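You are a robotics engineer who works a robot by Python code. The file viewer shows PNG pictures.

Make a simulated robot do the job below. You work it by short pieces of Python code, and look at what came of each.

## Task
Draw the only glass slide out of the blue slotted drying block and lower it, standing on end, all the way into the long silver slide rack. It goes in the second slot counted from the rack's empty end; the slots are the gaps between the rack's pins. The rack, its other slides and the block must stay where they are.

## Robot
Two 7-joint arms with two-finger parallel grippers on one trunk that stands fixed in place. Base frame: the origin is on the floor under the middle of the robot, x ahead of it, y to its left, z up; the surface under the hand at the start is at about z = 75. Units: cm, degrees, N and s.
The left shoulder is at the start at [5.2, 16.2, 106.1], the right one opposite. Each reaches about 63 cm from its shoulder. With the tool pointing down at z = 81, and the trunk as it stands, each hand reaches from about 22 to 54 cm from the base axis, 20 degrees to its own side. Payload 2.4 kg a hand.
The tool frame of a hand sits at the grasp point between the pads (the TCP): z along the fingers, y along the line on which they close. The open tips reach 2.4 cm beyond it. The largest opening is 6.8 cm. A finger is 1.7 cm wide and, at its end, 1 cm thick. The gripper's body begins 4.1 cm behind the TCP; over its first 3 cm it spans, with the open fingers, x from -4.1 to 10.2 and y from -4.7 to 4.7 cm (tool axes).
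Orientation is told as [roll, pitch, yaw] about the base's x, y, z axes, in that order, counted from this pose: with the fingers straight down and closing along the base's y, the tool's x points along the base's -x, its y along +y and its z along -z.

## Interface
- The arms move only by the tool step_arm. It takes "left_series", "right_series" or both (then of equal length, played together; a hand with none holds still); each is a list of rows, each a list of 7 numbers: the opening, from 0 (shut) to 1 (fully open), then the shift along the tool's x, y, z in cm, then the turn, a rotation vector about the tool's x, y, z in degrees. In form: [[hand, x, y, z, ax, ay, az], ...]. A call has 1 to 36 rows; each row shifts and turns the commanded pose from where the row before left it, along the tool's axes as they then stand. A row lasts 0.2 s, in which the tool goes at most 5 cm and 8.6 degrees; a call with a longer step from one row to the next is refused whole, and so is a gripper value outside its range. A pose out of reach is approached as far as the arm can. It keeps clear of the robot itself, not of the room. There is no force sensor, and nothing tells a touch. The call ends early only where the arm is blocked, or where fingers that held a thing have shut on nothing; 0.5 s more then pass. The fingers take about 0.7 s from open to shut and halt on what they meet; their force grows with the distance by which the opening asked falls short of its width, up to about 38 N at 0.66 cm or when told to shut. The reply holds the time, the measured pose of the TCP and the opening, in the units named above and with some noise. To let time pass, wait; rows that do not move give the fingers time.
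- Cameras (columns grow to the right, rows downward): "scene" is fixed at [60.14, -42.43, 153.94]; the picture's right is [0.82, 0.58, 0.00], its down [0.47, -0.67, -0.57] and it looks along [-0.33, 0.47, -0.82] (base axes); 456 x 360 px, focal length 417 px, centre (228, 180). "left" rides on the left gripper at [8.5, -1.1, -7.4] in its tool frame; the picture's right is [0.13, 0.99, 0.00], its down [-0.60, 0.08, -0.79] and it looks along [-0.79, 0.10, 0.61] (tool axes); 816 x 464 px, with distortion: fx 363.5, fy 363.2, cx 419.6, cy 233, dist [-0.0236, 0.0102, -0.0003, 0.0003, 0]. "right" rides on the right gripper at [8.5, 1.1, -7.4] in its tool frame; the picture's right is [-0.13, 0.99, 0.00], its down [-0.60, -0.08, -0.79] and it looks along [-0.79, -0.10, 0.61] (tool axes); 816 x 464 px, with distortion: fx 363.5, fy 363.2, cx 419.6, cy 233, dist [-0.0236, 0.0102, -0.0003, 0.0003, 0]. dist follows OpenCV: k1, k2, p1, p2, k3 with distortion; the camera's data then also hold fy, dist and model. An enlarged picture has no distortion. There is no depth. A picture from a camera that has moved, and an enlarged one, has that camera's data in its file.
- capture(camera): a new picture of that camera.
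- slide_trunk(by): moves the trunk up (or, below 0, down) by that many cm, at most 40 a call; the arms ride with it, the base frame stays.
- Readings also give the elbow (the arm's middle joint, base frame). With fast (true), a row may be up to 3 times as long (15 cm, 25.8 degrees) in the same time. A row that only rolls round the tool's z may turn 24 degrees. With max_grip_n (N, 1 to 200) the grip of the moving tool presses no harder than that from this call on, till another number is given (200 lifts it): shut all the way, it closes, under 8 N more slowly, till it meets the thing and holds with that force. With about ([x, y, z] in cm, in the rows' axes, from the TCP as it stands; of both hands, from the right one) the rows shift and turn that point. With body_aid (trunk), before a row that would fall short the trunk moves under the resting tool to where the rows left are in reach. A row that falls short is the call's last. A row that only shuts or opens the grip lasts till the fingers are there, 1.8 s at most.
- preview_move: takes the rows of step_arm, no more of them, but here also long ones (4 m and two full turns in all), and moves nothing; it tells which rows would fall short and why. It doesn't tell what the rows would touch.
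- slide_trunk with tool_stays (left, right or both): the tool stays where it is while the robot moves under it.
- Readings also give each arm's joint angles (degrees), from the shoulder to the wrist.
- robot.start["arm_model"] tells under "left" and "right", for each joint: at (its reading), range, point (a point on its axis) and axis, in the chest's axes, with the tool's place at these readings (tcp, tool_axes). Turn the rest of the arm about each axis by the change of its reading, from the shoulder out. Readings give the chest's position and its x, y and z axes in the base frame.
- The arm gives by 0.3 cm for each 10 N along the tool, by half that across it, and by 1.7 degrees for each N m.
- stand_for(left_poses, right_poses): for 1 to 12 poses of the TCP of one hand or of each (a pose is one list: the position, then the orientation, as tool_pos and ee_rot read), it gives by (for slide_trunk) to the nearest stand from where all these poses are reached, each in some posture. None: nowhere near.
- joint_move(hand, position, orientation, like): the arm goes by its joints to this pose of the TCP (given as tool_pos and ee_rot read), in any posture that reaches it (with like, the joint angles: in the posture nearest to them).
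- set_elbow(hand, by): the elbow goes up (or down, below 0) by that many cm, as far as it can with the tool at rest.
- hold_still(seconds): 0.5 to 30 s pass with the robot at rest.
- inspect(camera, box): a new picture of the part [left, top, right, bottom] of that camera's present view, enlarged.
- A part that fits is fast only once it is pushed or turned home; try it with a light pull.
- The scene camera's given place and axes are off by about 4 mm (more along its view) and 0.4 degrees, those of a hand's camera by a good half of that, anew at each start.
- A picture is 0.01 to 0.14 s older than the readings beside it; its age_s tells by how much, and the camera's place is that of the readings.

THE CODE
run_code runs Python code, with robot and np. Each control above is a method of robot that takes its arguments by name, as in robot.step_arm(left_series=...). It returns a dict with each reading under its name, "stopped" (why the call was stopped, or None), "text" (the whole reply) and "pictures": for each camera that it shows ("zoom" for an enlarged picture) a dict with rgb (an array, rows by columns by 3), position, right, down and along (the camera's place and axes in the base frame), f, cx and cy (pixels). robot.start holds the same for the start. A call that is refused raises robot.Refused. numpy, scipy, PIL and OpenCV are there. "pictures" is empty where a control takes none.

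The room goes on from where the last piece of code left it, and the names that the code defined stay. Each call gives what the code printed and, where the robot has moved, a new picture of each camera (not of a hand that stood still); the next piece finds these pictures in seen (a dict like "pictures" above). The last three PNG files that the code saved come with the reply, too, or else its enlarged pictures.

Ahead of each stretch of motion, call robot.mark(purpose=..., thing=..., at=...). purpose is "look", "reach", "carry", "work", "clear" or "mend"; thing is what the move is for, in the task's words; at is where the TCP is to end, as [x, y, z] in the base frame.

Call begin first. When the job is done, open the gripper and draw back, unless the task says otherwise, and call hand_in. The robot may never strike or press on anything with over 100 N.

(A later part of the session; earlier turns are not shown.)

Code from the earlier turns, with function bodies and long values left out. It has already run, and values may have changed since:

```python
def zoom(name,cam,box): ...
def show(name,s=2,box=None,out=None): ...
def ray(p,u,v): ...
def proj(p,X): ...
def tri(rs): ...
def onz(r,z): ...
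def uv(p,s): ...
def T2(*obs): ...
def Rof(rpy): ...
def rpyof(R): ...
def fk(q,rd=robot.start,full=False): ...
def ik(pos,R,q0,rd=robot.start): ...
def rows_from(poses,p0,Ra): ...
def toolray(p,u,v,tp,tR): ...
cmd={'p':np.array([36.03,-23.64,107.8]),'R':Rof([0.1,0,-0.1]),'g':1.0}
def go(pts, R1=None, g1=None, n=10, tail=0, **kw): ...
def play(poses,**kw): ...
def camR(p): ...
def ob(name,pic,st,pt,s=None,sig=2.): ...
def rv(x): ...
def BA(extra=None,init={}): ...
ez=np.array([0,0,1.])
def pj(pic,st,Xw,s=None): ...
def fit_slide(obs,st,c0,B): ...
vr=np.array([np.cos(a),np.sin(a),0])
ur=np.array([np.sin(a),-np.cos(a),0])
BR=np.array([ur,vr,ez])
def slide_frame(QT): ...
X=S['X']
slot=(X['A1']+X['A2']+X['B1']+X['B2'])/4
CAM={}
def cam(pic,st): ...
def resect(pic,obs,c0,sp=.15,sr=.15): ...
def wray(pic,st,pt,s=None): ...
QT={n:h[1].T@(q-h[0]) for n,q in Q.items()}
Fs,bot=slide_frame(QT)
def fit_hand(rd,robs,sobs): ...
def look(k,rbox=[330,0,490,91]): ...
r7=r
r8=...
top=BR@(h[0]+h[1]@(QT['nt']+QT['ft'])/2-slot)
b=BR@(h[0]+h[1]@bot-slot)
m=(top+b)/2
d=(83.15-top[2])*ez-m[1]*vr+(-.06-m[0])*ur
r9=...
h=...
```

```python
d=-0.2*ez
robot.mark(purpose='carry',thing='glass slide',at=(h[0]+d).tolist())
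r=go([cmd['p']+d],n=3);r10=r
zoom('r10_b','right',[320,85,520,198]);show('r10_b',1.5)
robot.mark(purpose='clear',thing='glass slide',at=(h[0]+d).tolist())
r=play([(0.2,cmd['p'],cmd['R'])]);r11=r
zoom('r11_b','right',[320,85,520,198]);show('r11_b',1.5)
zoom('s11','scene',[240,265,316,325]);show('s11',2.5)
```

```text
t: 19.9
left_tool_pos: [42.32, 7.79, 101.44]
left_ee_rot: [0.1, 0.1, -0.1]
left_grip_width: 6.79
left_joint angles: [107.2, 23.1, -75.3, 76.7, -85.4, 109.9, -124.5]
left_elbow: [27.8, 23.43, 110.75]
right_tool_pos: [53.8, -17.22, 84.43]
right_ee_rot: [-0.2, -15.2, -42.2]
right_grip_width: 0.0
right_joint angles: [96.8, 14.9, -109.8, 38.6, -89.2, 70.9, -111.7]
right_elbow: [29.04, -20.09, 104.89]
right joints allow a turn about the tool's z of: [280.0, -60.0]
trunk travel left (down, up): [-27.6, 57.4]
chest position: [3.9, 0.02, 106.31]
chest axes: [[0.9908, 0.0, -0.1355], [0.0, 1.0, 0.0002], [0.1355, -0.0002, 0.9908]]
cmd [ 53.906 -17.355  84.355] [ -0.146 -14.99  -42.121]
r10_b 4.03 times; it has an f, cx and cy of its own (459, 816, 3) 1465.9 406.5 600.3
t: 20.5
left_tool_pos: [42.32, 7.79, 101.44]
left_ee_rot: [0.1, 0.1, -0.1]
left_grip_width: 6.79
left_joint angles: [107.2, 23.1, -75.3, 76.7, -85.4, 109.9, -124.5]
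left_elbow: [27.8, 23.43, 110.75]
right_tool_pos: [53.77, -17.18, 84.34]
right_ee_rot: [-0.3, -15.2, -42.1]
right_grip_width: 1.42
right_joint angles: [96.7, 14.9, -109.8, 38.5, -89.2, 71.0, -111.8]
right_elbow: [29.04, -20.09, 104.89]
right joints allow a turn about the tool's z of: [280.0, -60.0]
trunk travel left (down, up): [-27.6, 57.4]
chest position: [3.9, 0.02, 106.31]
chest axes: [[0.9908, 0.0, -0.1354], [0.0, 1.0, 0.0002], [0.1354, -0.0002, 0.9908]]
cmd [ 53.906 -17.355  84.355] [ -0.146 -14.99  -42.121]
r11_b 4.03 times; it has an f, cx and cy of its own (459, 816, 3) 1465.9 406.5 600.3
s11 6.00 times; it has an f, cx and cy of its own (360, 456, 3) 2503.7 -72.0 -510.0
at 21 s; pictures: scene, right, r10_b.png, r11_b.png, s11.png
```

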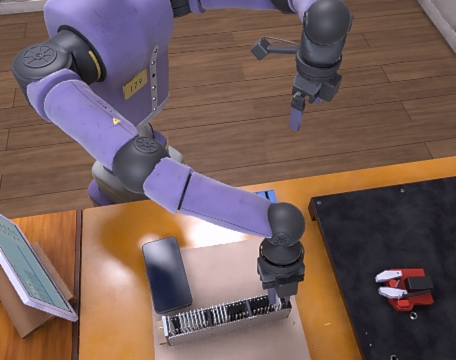

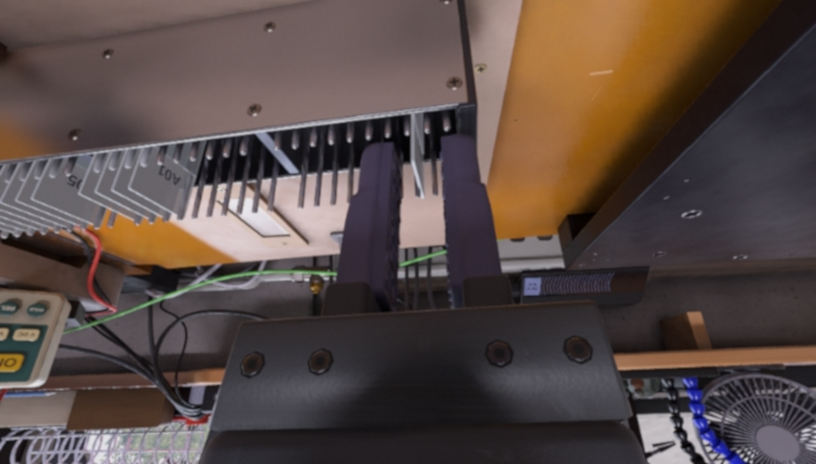

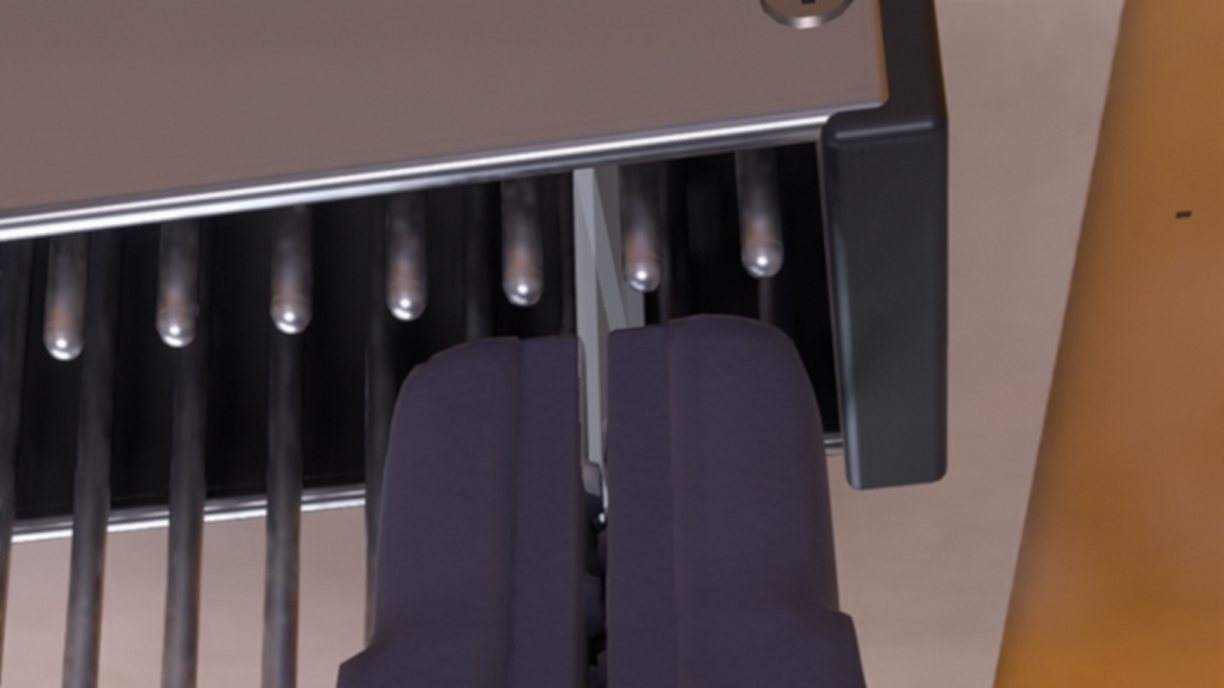

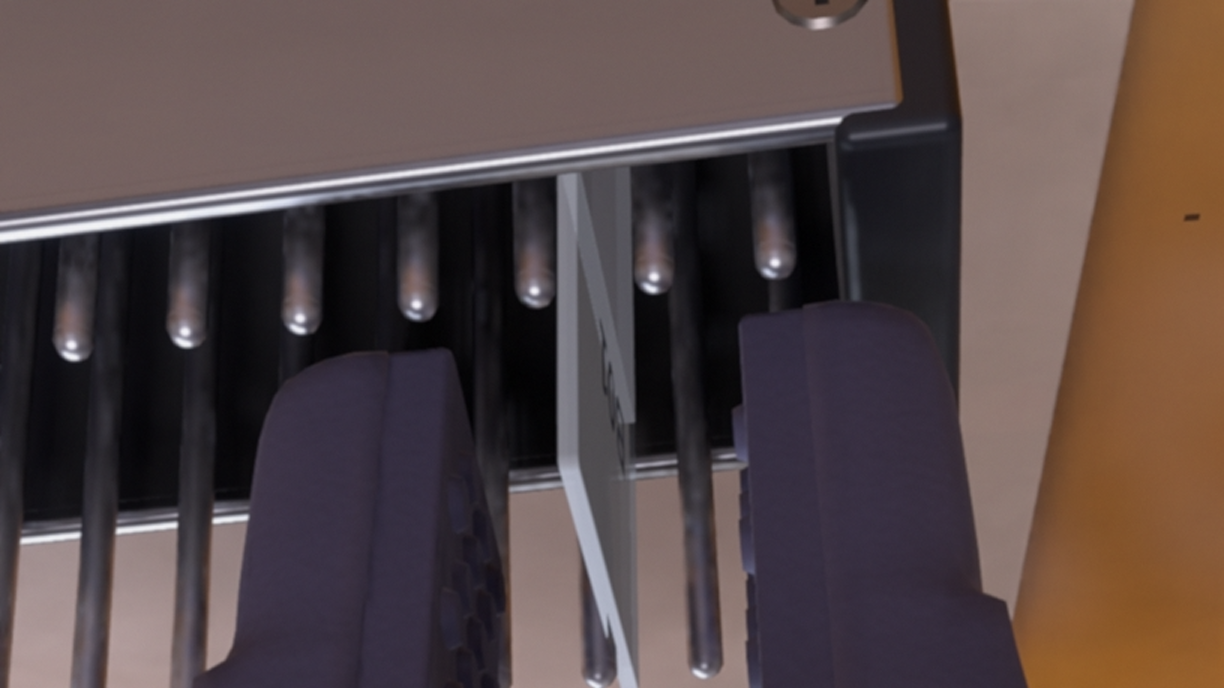

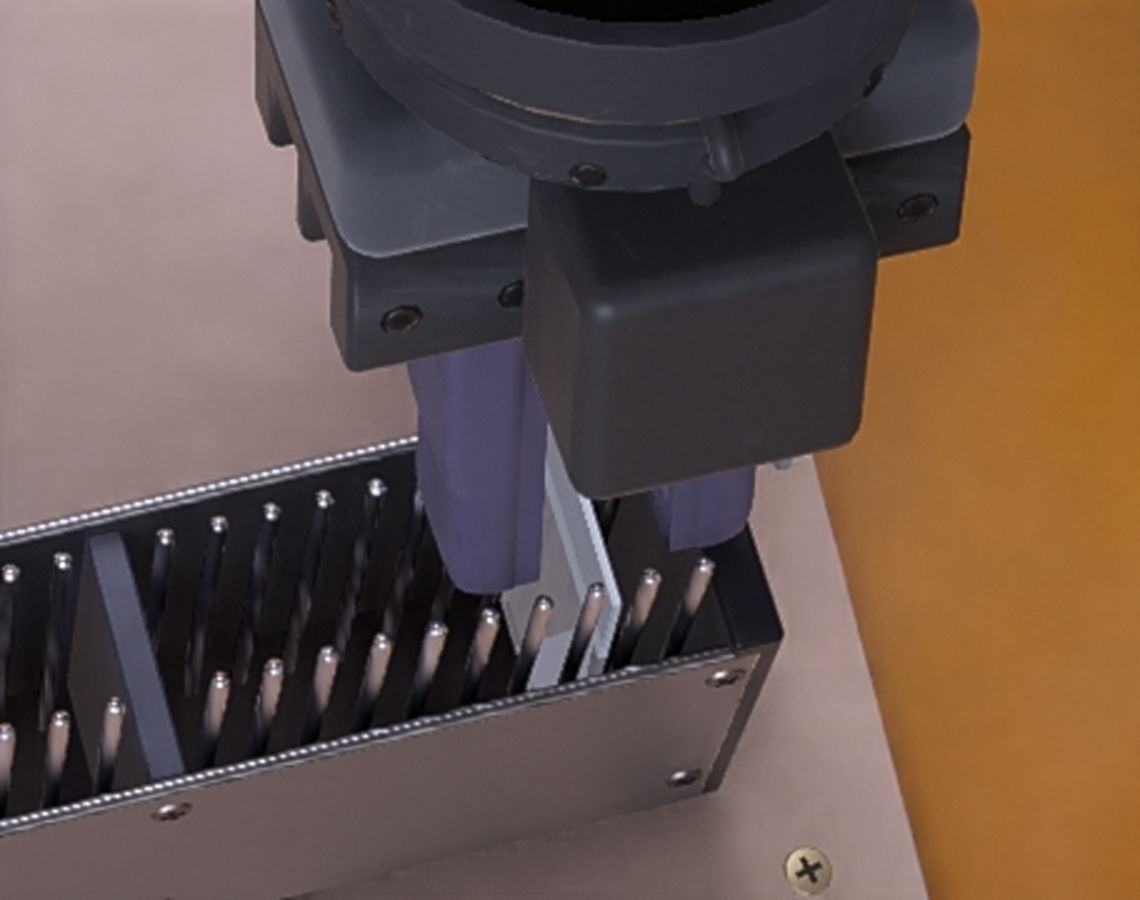

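```python
p0=cmd['p'].copy();p1=p0+13*ez-5*ur-2*vr
robot.mark(purpose='clear',thing='glass slide',at=p1.tolist())
pc=p0+7*ez-0.6*ur;n=10;poses=[]
for i in range(1,n+1):
    t=.5-.5*np.cos(np.pi*i/n);p=(1-t)**2*p0+2*t*(1-t)*pc+t*t*p1
    poses.append((0.2+0.8*float(np.clip((p[2]-p0[2]-3)/8,0,1)),p,cmd['R']))
r=play(poses)
zoom('s12','scene',[240,265,316,325]);show('s12',2.5)
zoom('l12','left',[30,70,230,183]);show('l12',1.5)
zoom('s12_all','scene',[150,250,300,360]);show('s12_all',2)
```

```text
t: 23.0
left_tool_pos: [42.32, 7.77, 101.44]
left_ee_rot: [0.1, 0.1, -0.1]
left_grip_width: 6.79
left_joint angles: [107.4, 23.0, -75.3, 76.5, -85.3, 110.1, -124.6]
left_elbow: [27.61, 23.14, 110.59]
right_tool_pos: [48.43, -15.29, 97.42]
right_ee_rot: [-0.3, -15.4, -42.0]
right_grip_width: 6.8
right_joint angles: [119.8, 27.0, -110.1, 71.7, -83.8, 85.7, -96.3]
right_elbow: [26.24, -24.95, 113.66]
right joints allow a turn about the tool's z of: [270.0, -70.0]
trunk travel left (down, up): [-27.6, 57.4]
chest position: [3.78, -0.01, 106.21]
chest axes: [[0.9907, 0.0, -0.1358], [0.0, 1.0, 0.0003], [0.1358, -0.0003, 0.9907]]
cmd [ 48.831 -15.554  97.355] [ -0.146 -14.99  -42.121]
s12 6.00 times; it has an f, cx and cy of its own (360, 456, 3) 2503.7 -72.0 -510.0
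l12 3.99 times; it has an f, cx and cy of its own (459, 816, 3) 1449.9 1577.0 659.3
s12_all 3.04 times; it has an f, cx and cy of its own (360, 456, 3) 1268.5 237.1 -187.2
at 23 s; pictures: scene, right, s12.png, l12.png, s12_all.png
```

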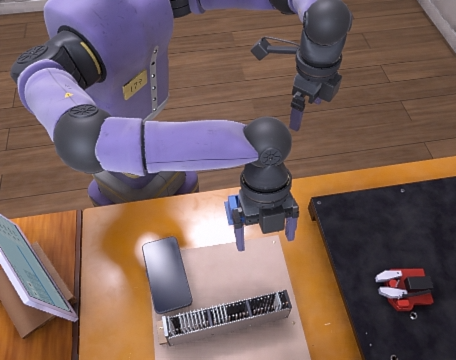

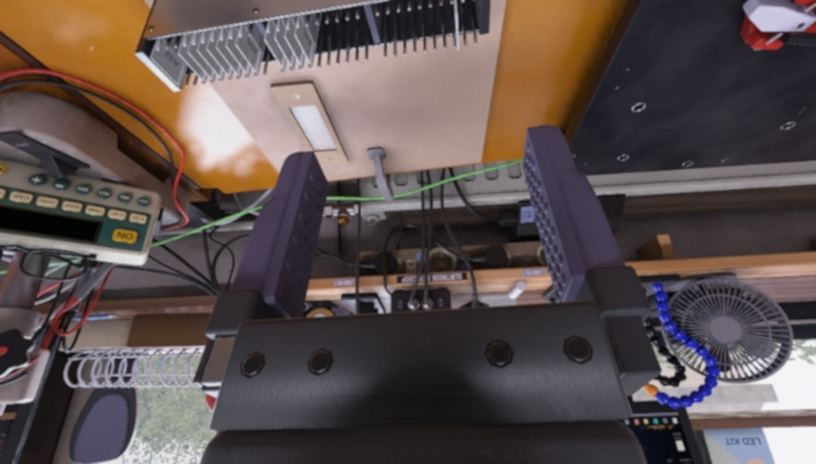

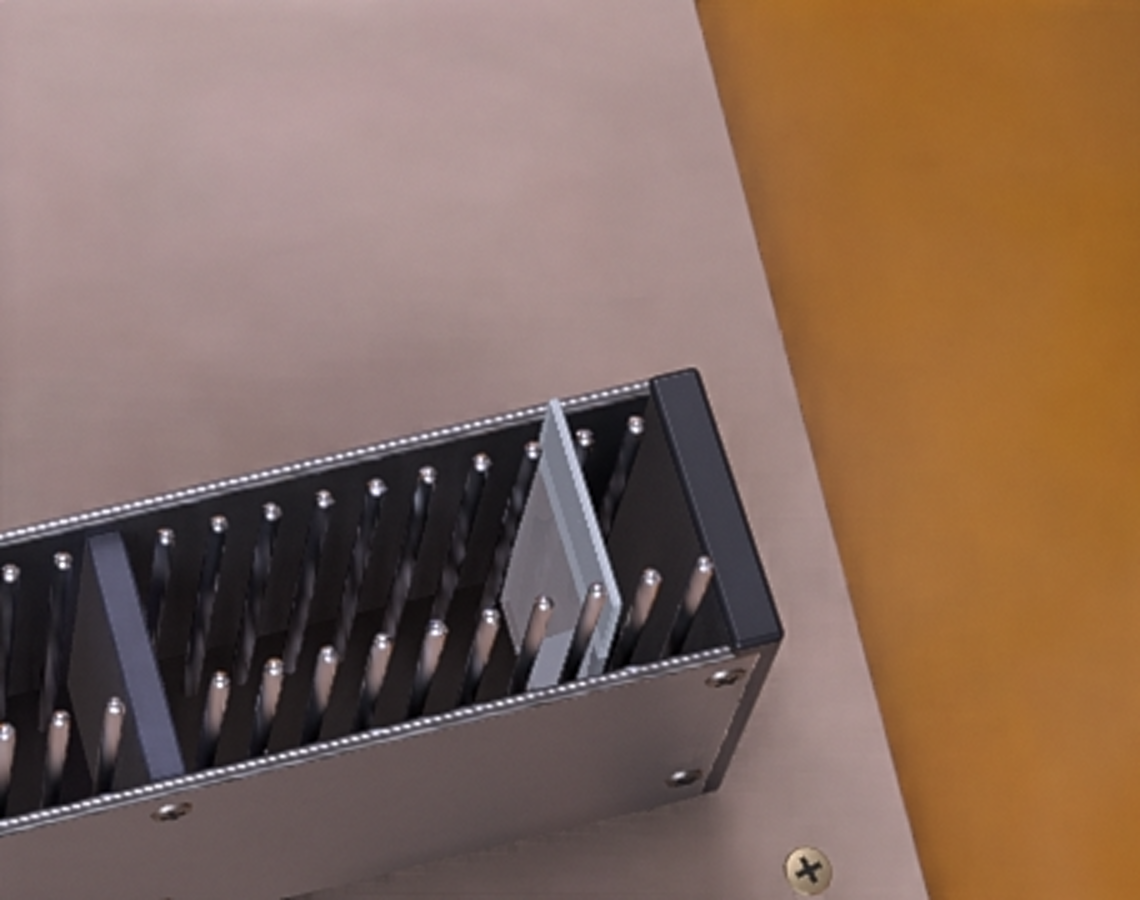

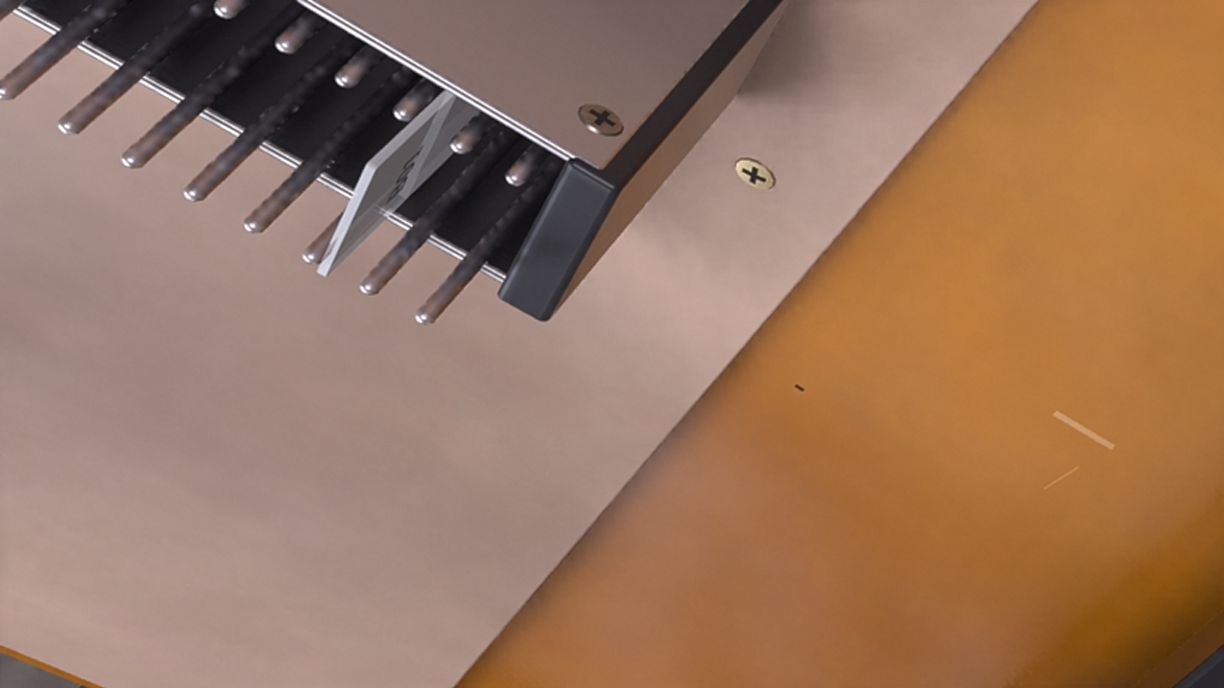

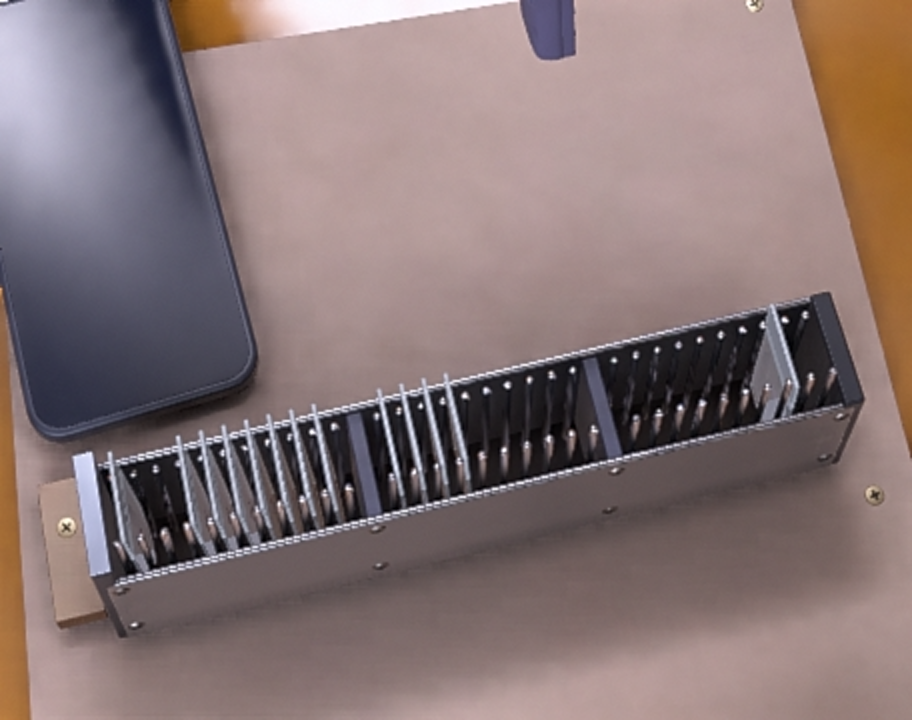

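```python
CAM['l12']=CAM['l6']
for a,b in (((555,402),(370,166)),((616,607),(323,274))):
    x,e=tri([wray('s12',0,a),wray('l12',0,b)]);print(BR@(x-slot),e)
print('other slides',X['S1'][2],X['S4'][2])
```

```text
[-1.165 -0.151 82.931] [np.float64(0.006902956705450773), np.float64(0.006902956705434712)]
[ 1.278 -0.158 82.907] [np.float64(0.01624760838327007), np.float64(0.016247608383286056)]
other slides 82.9194379014675 82.90349589561686
at 23 s; pictures: none, as the robot has not moved
```

Request:
hand_in()

```text
Handed in.
```

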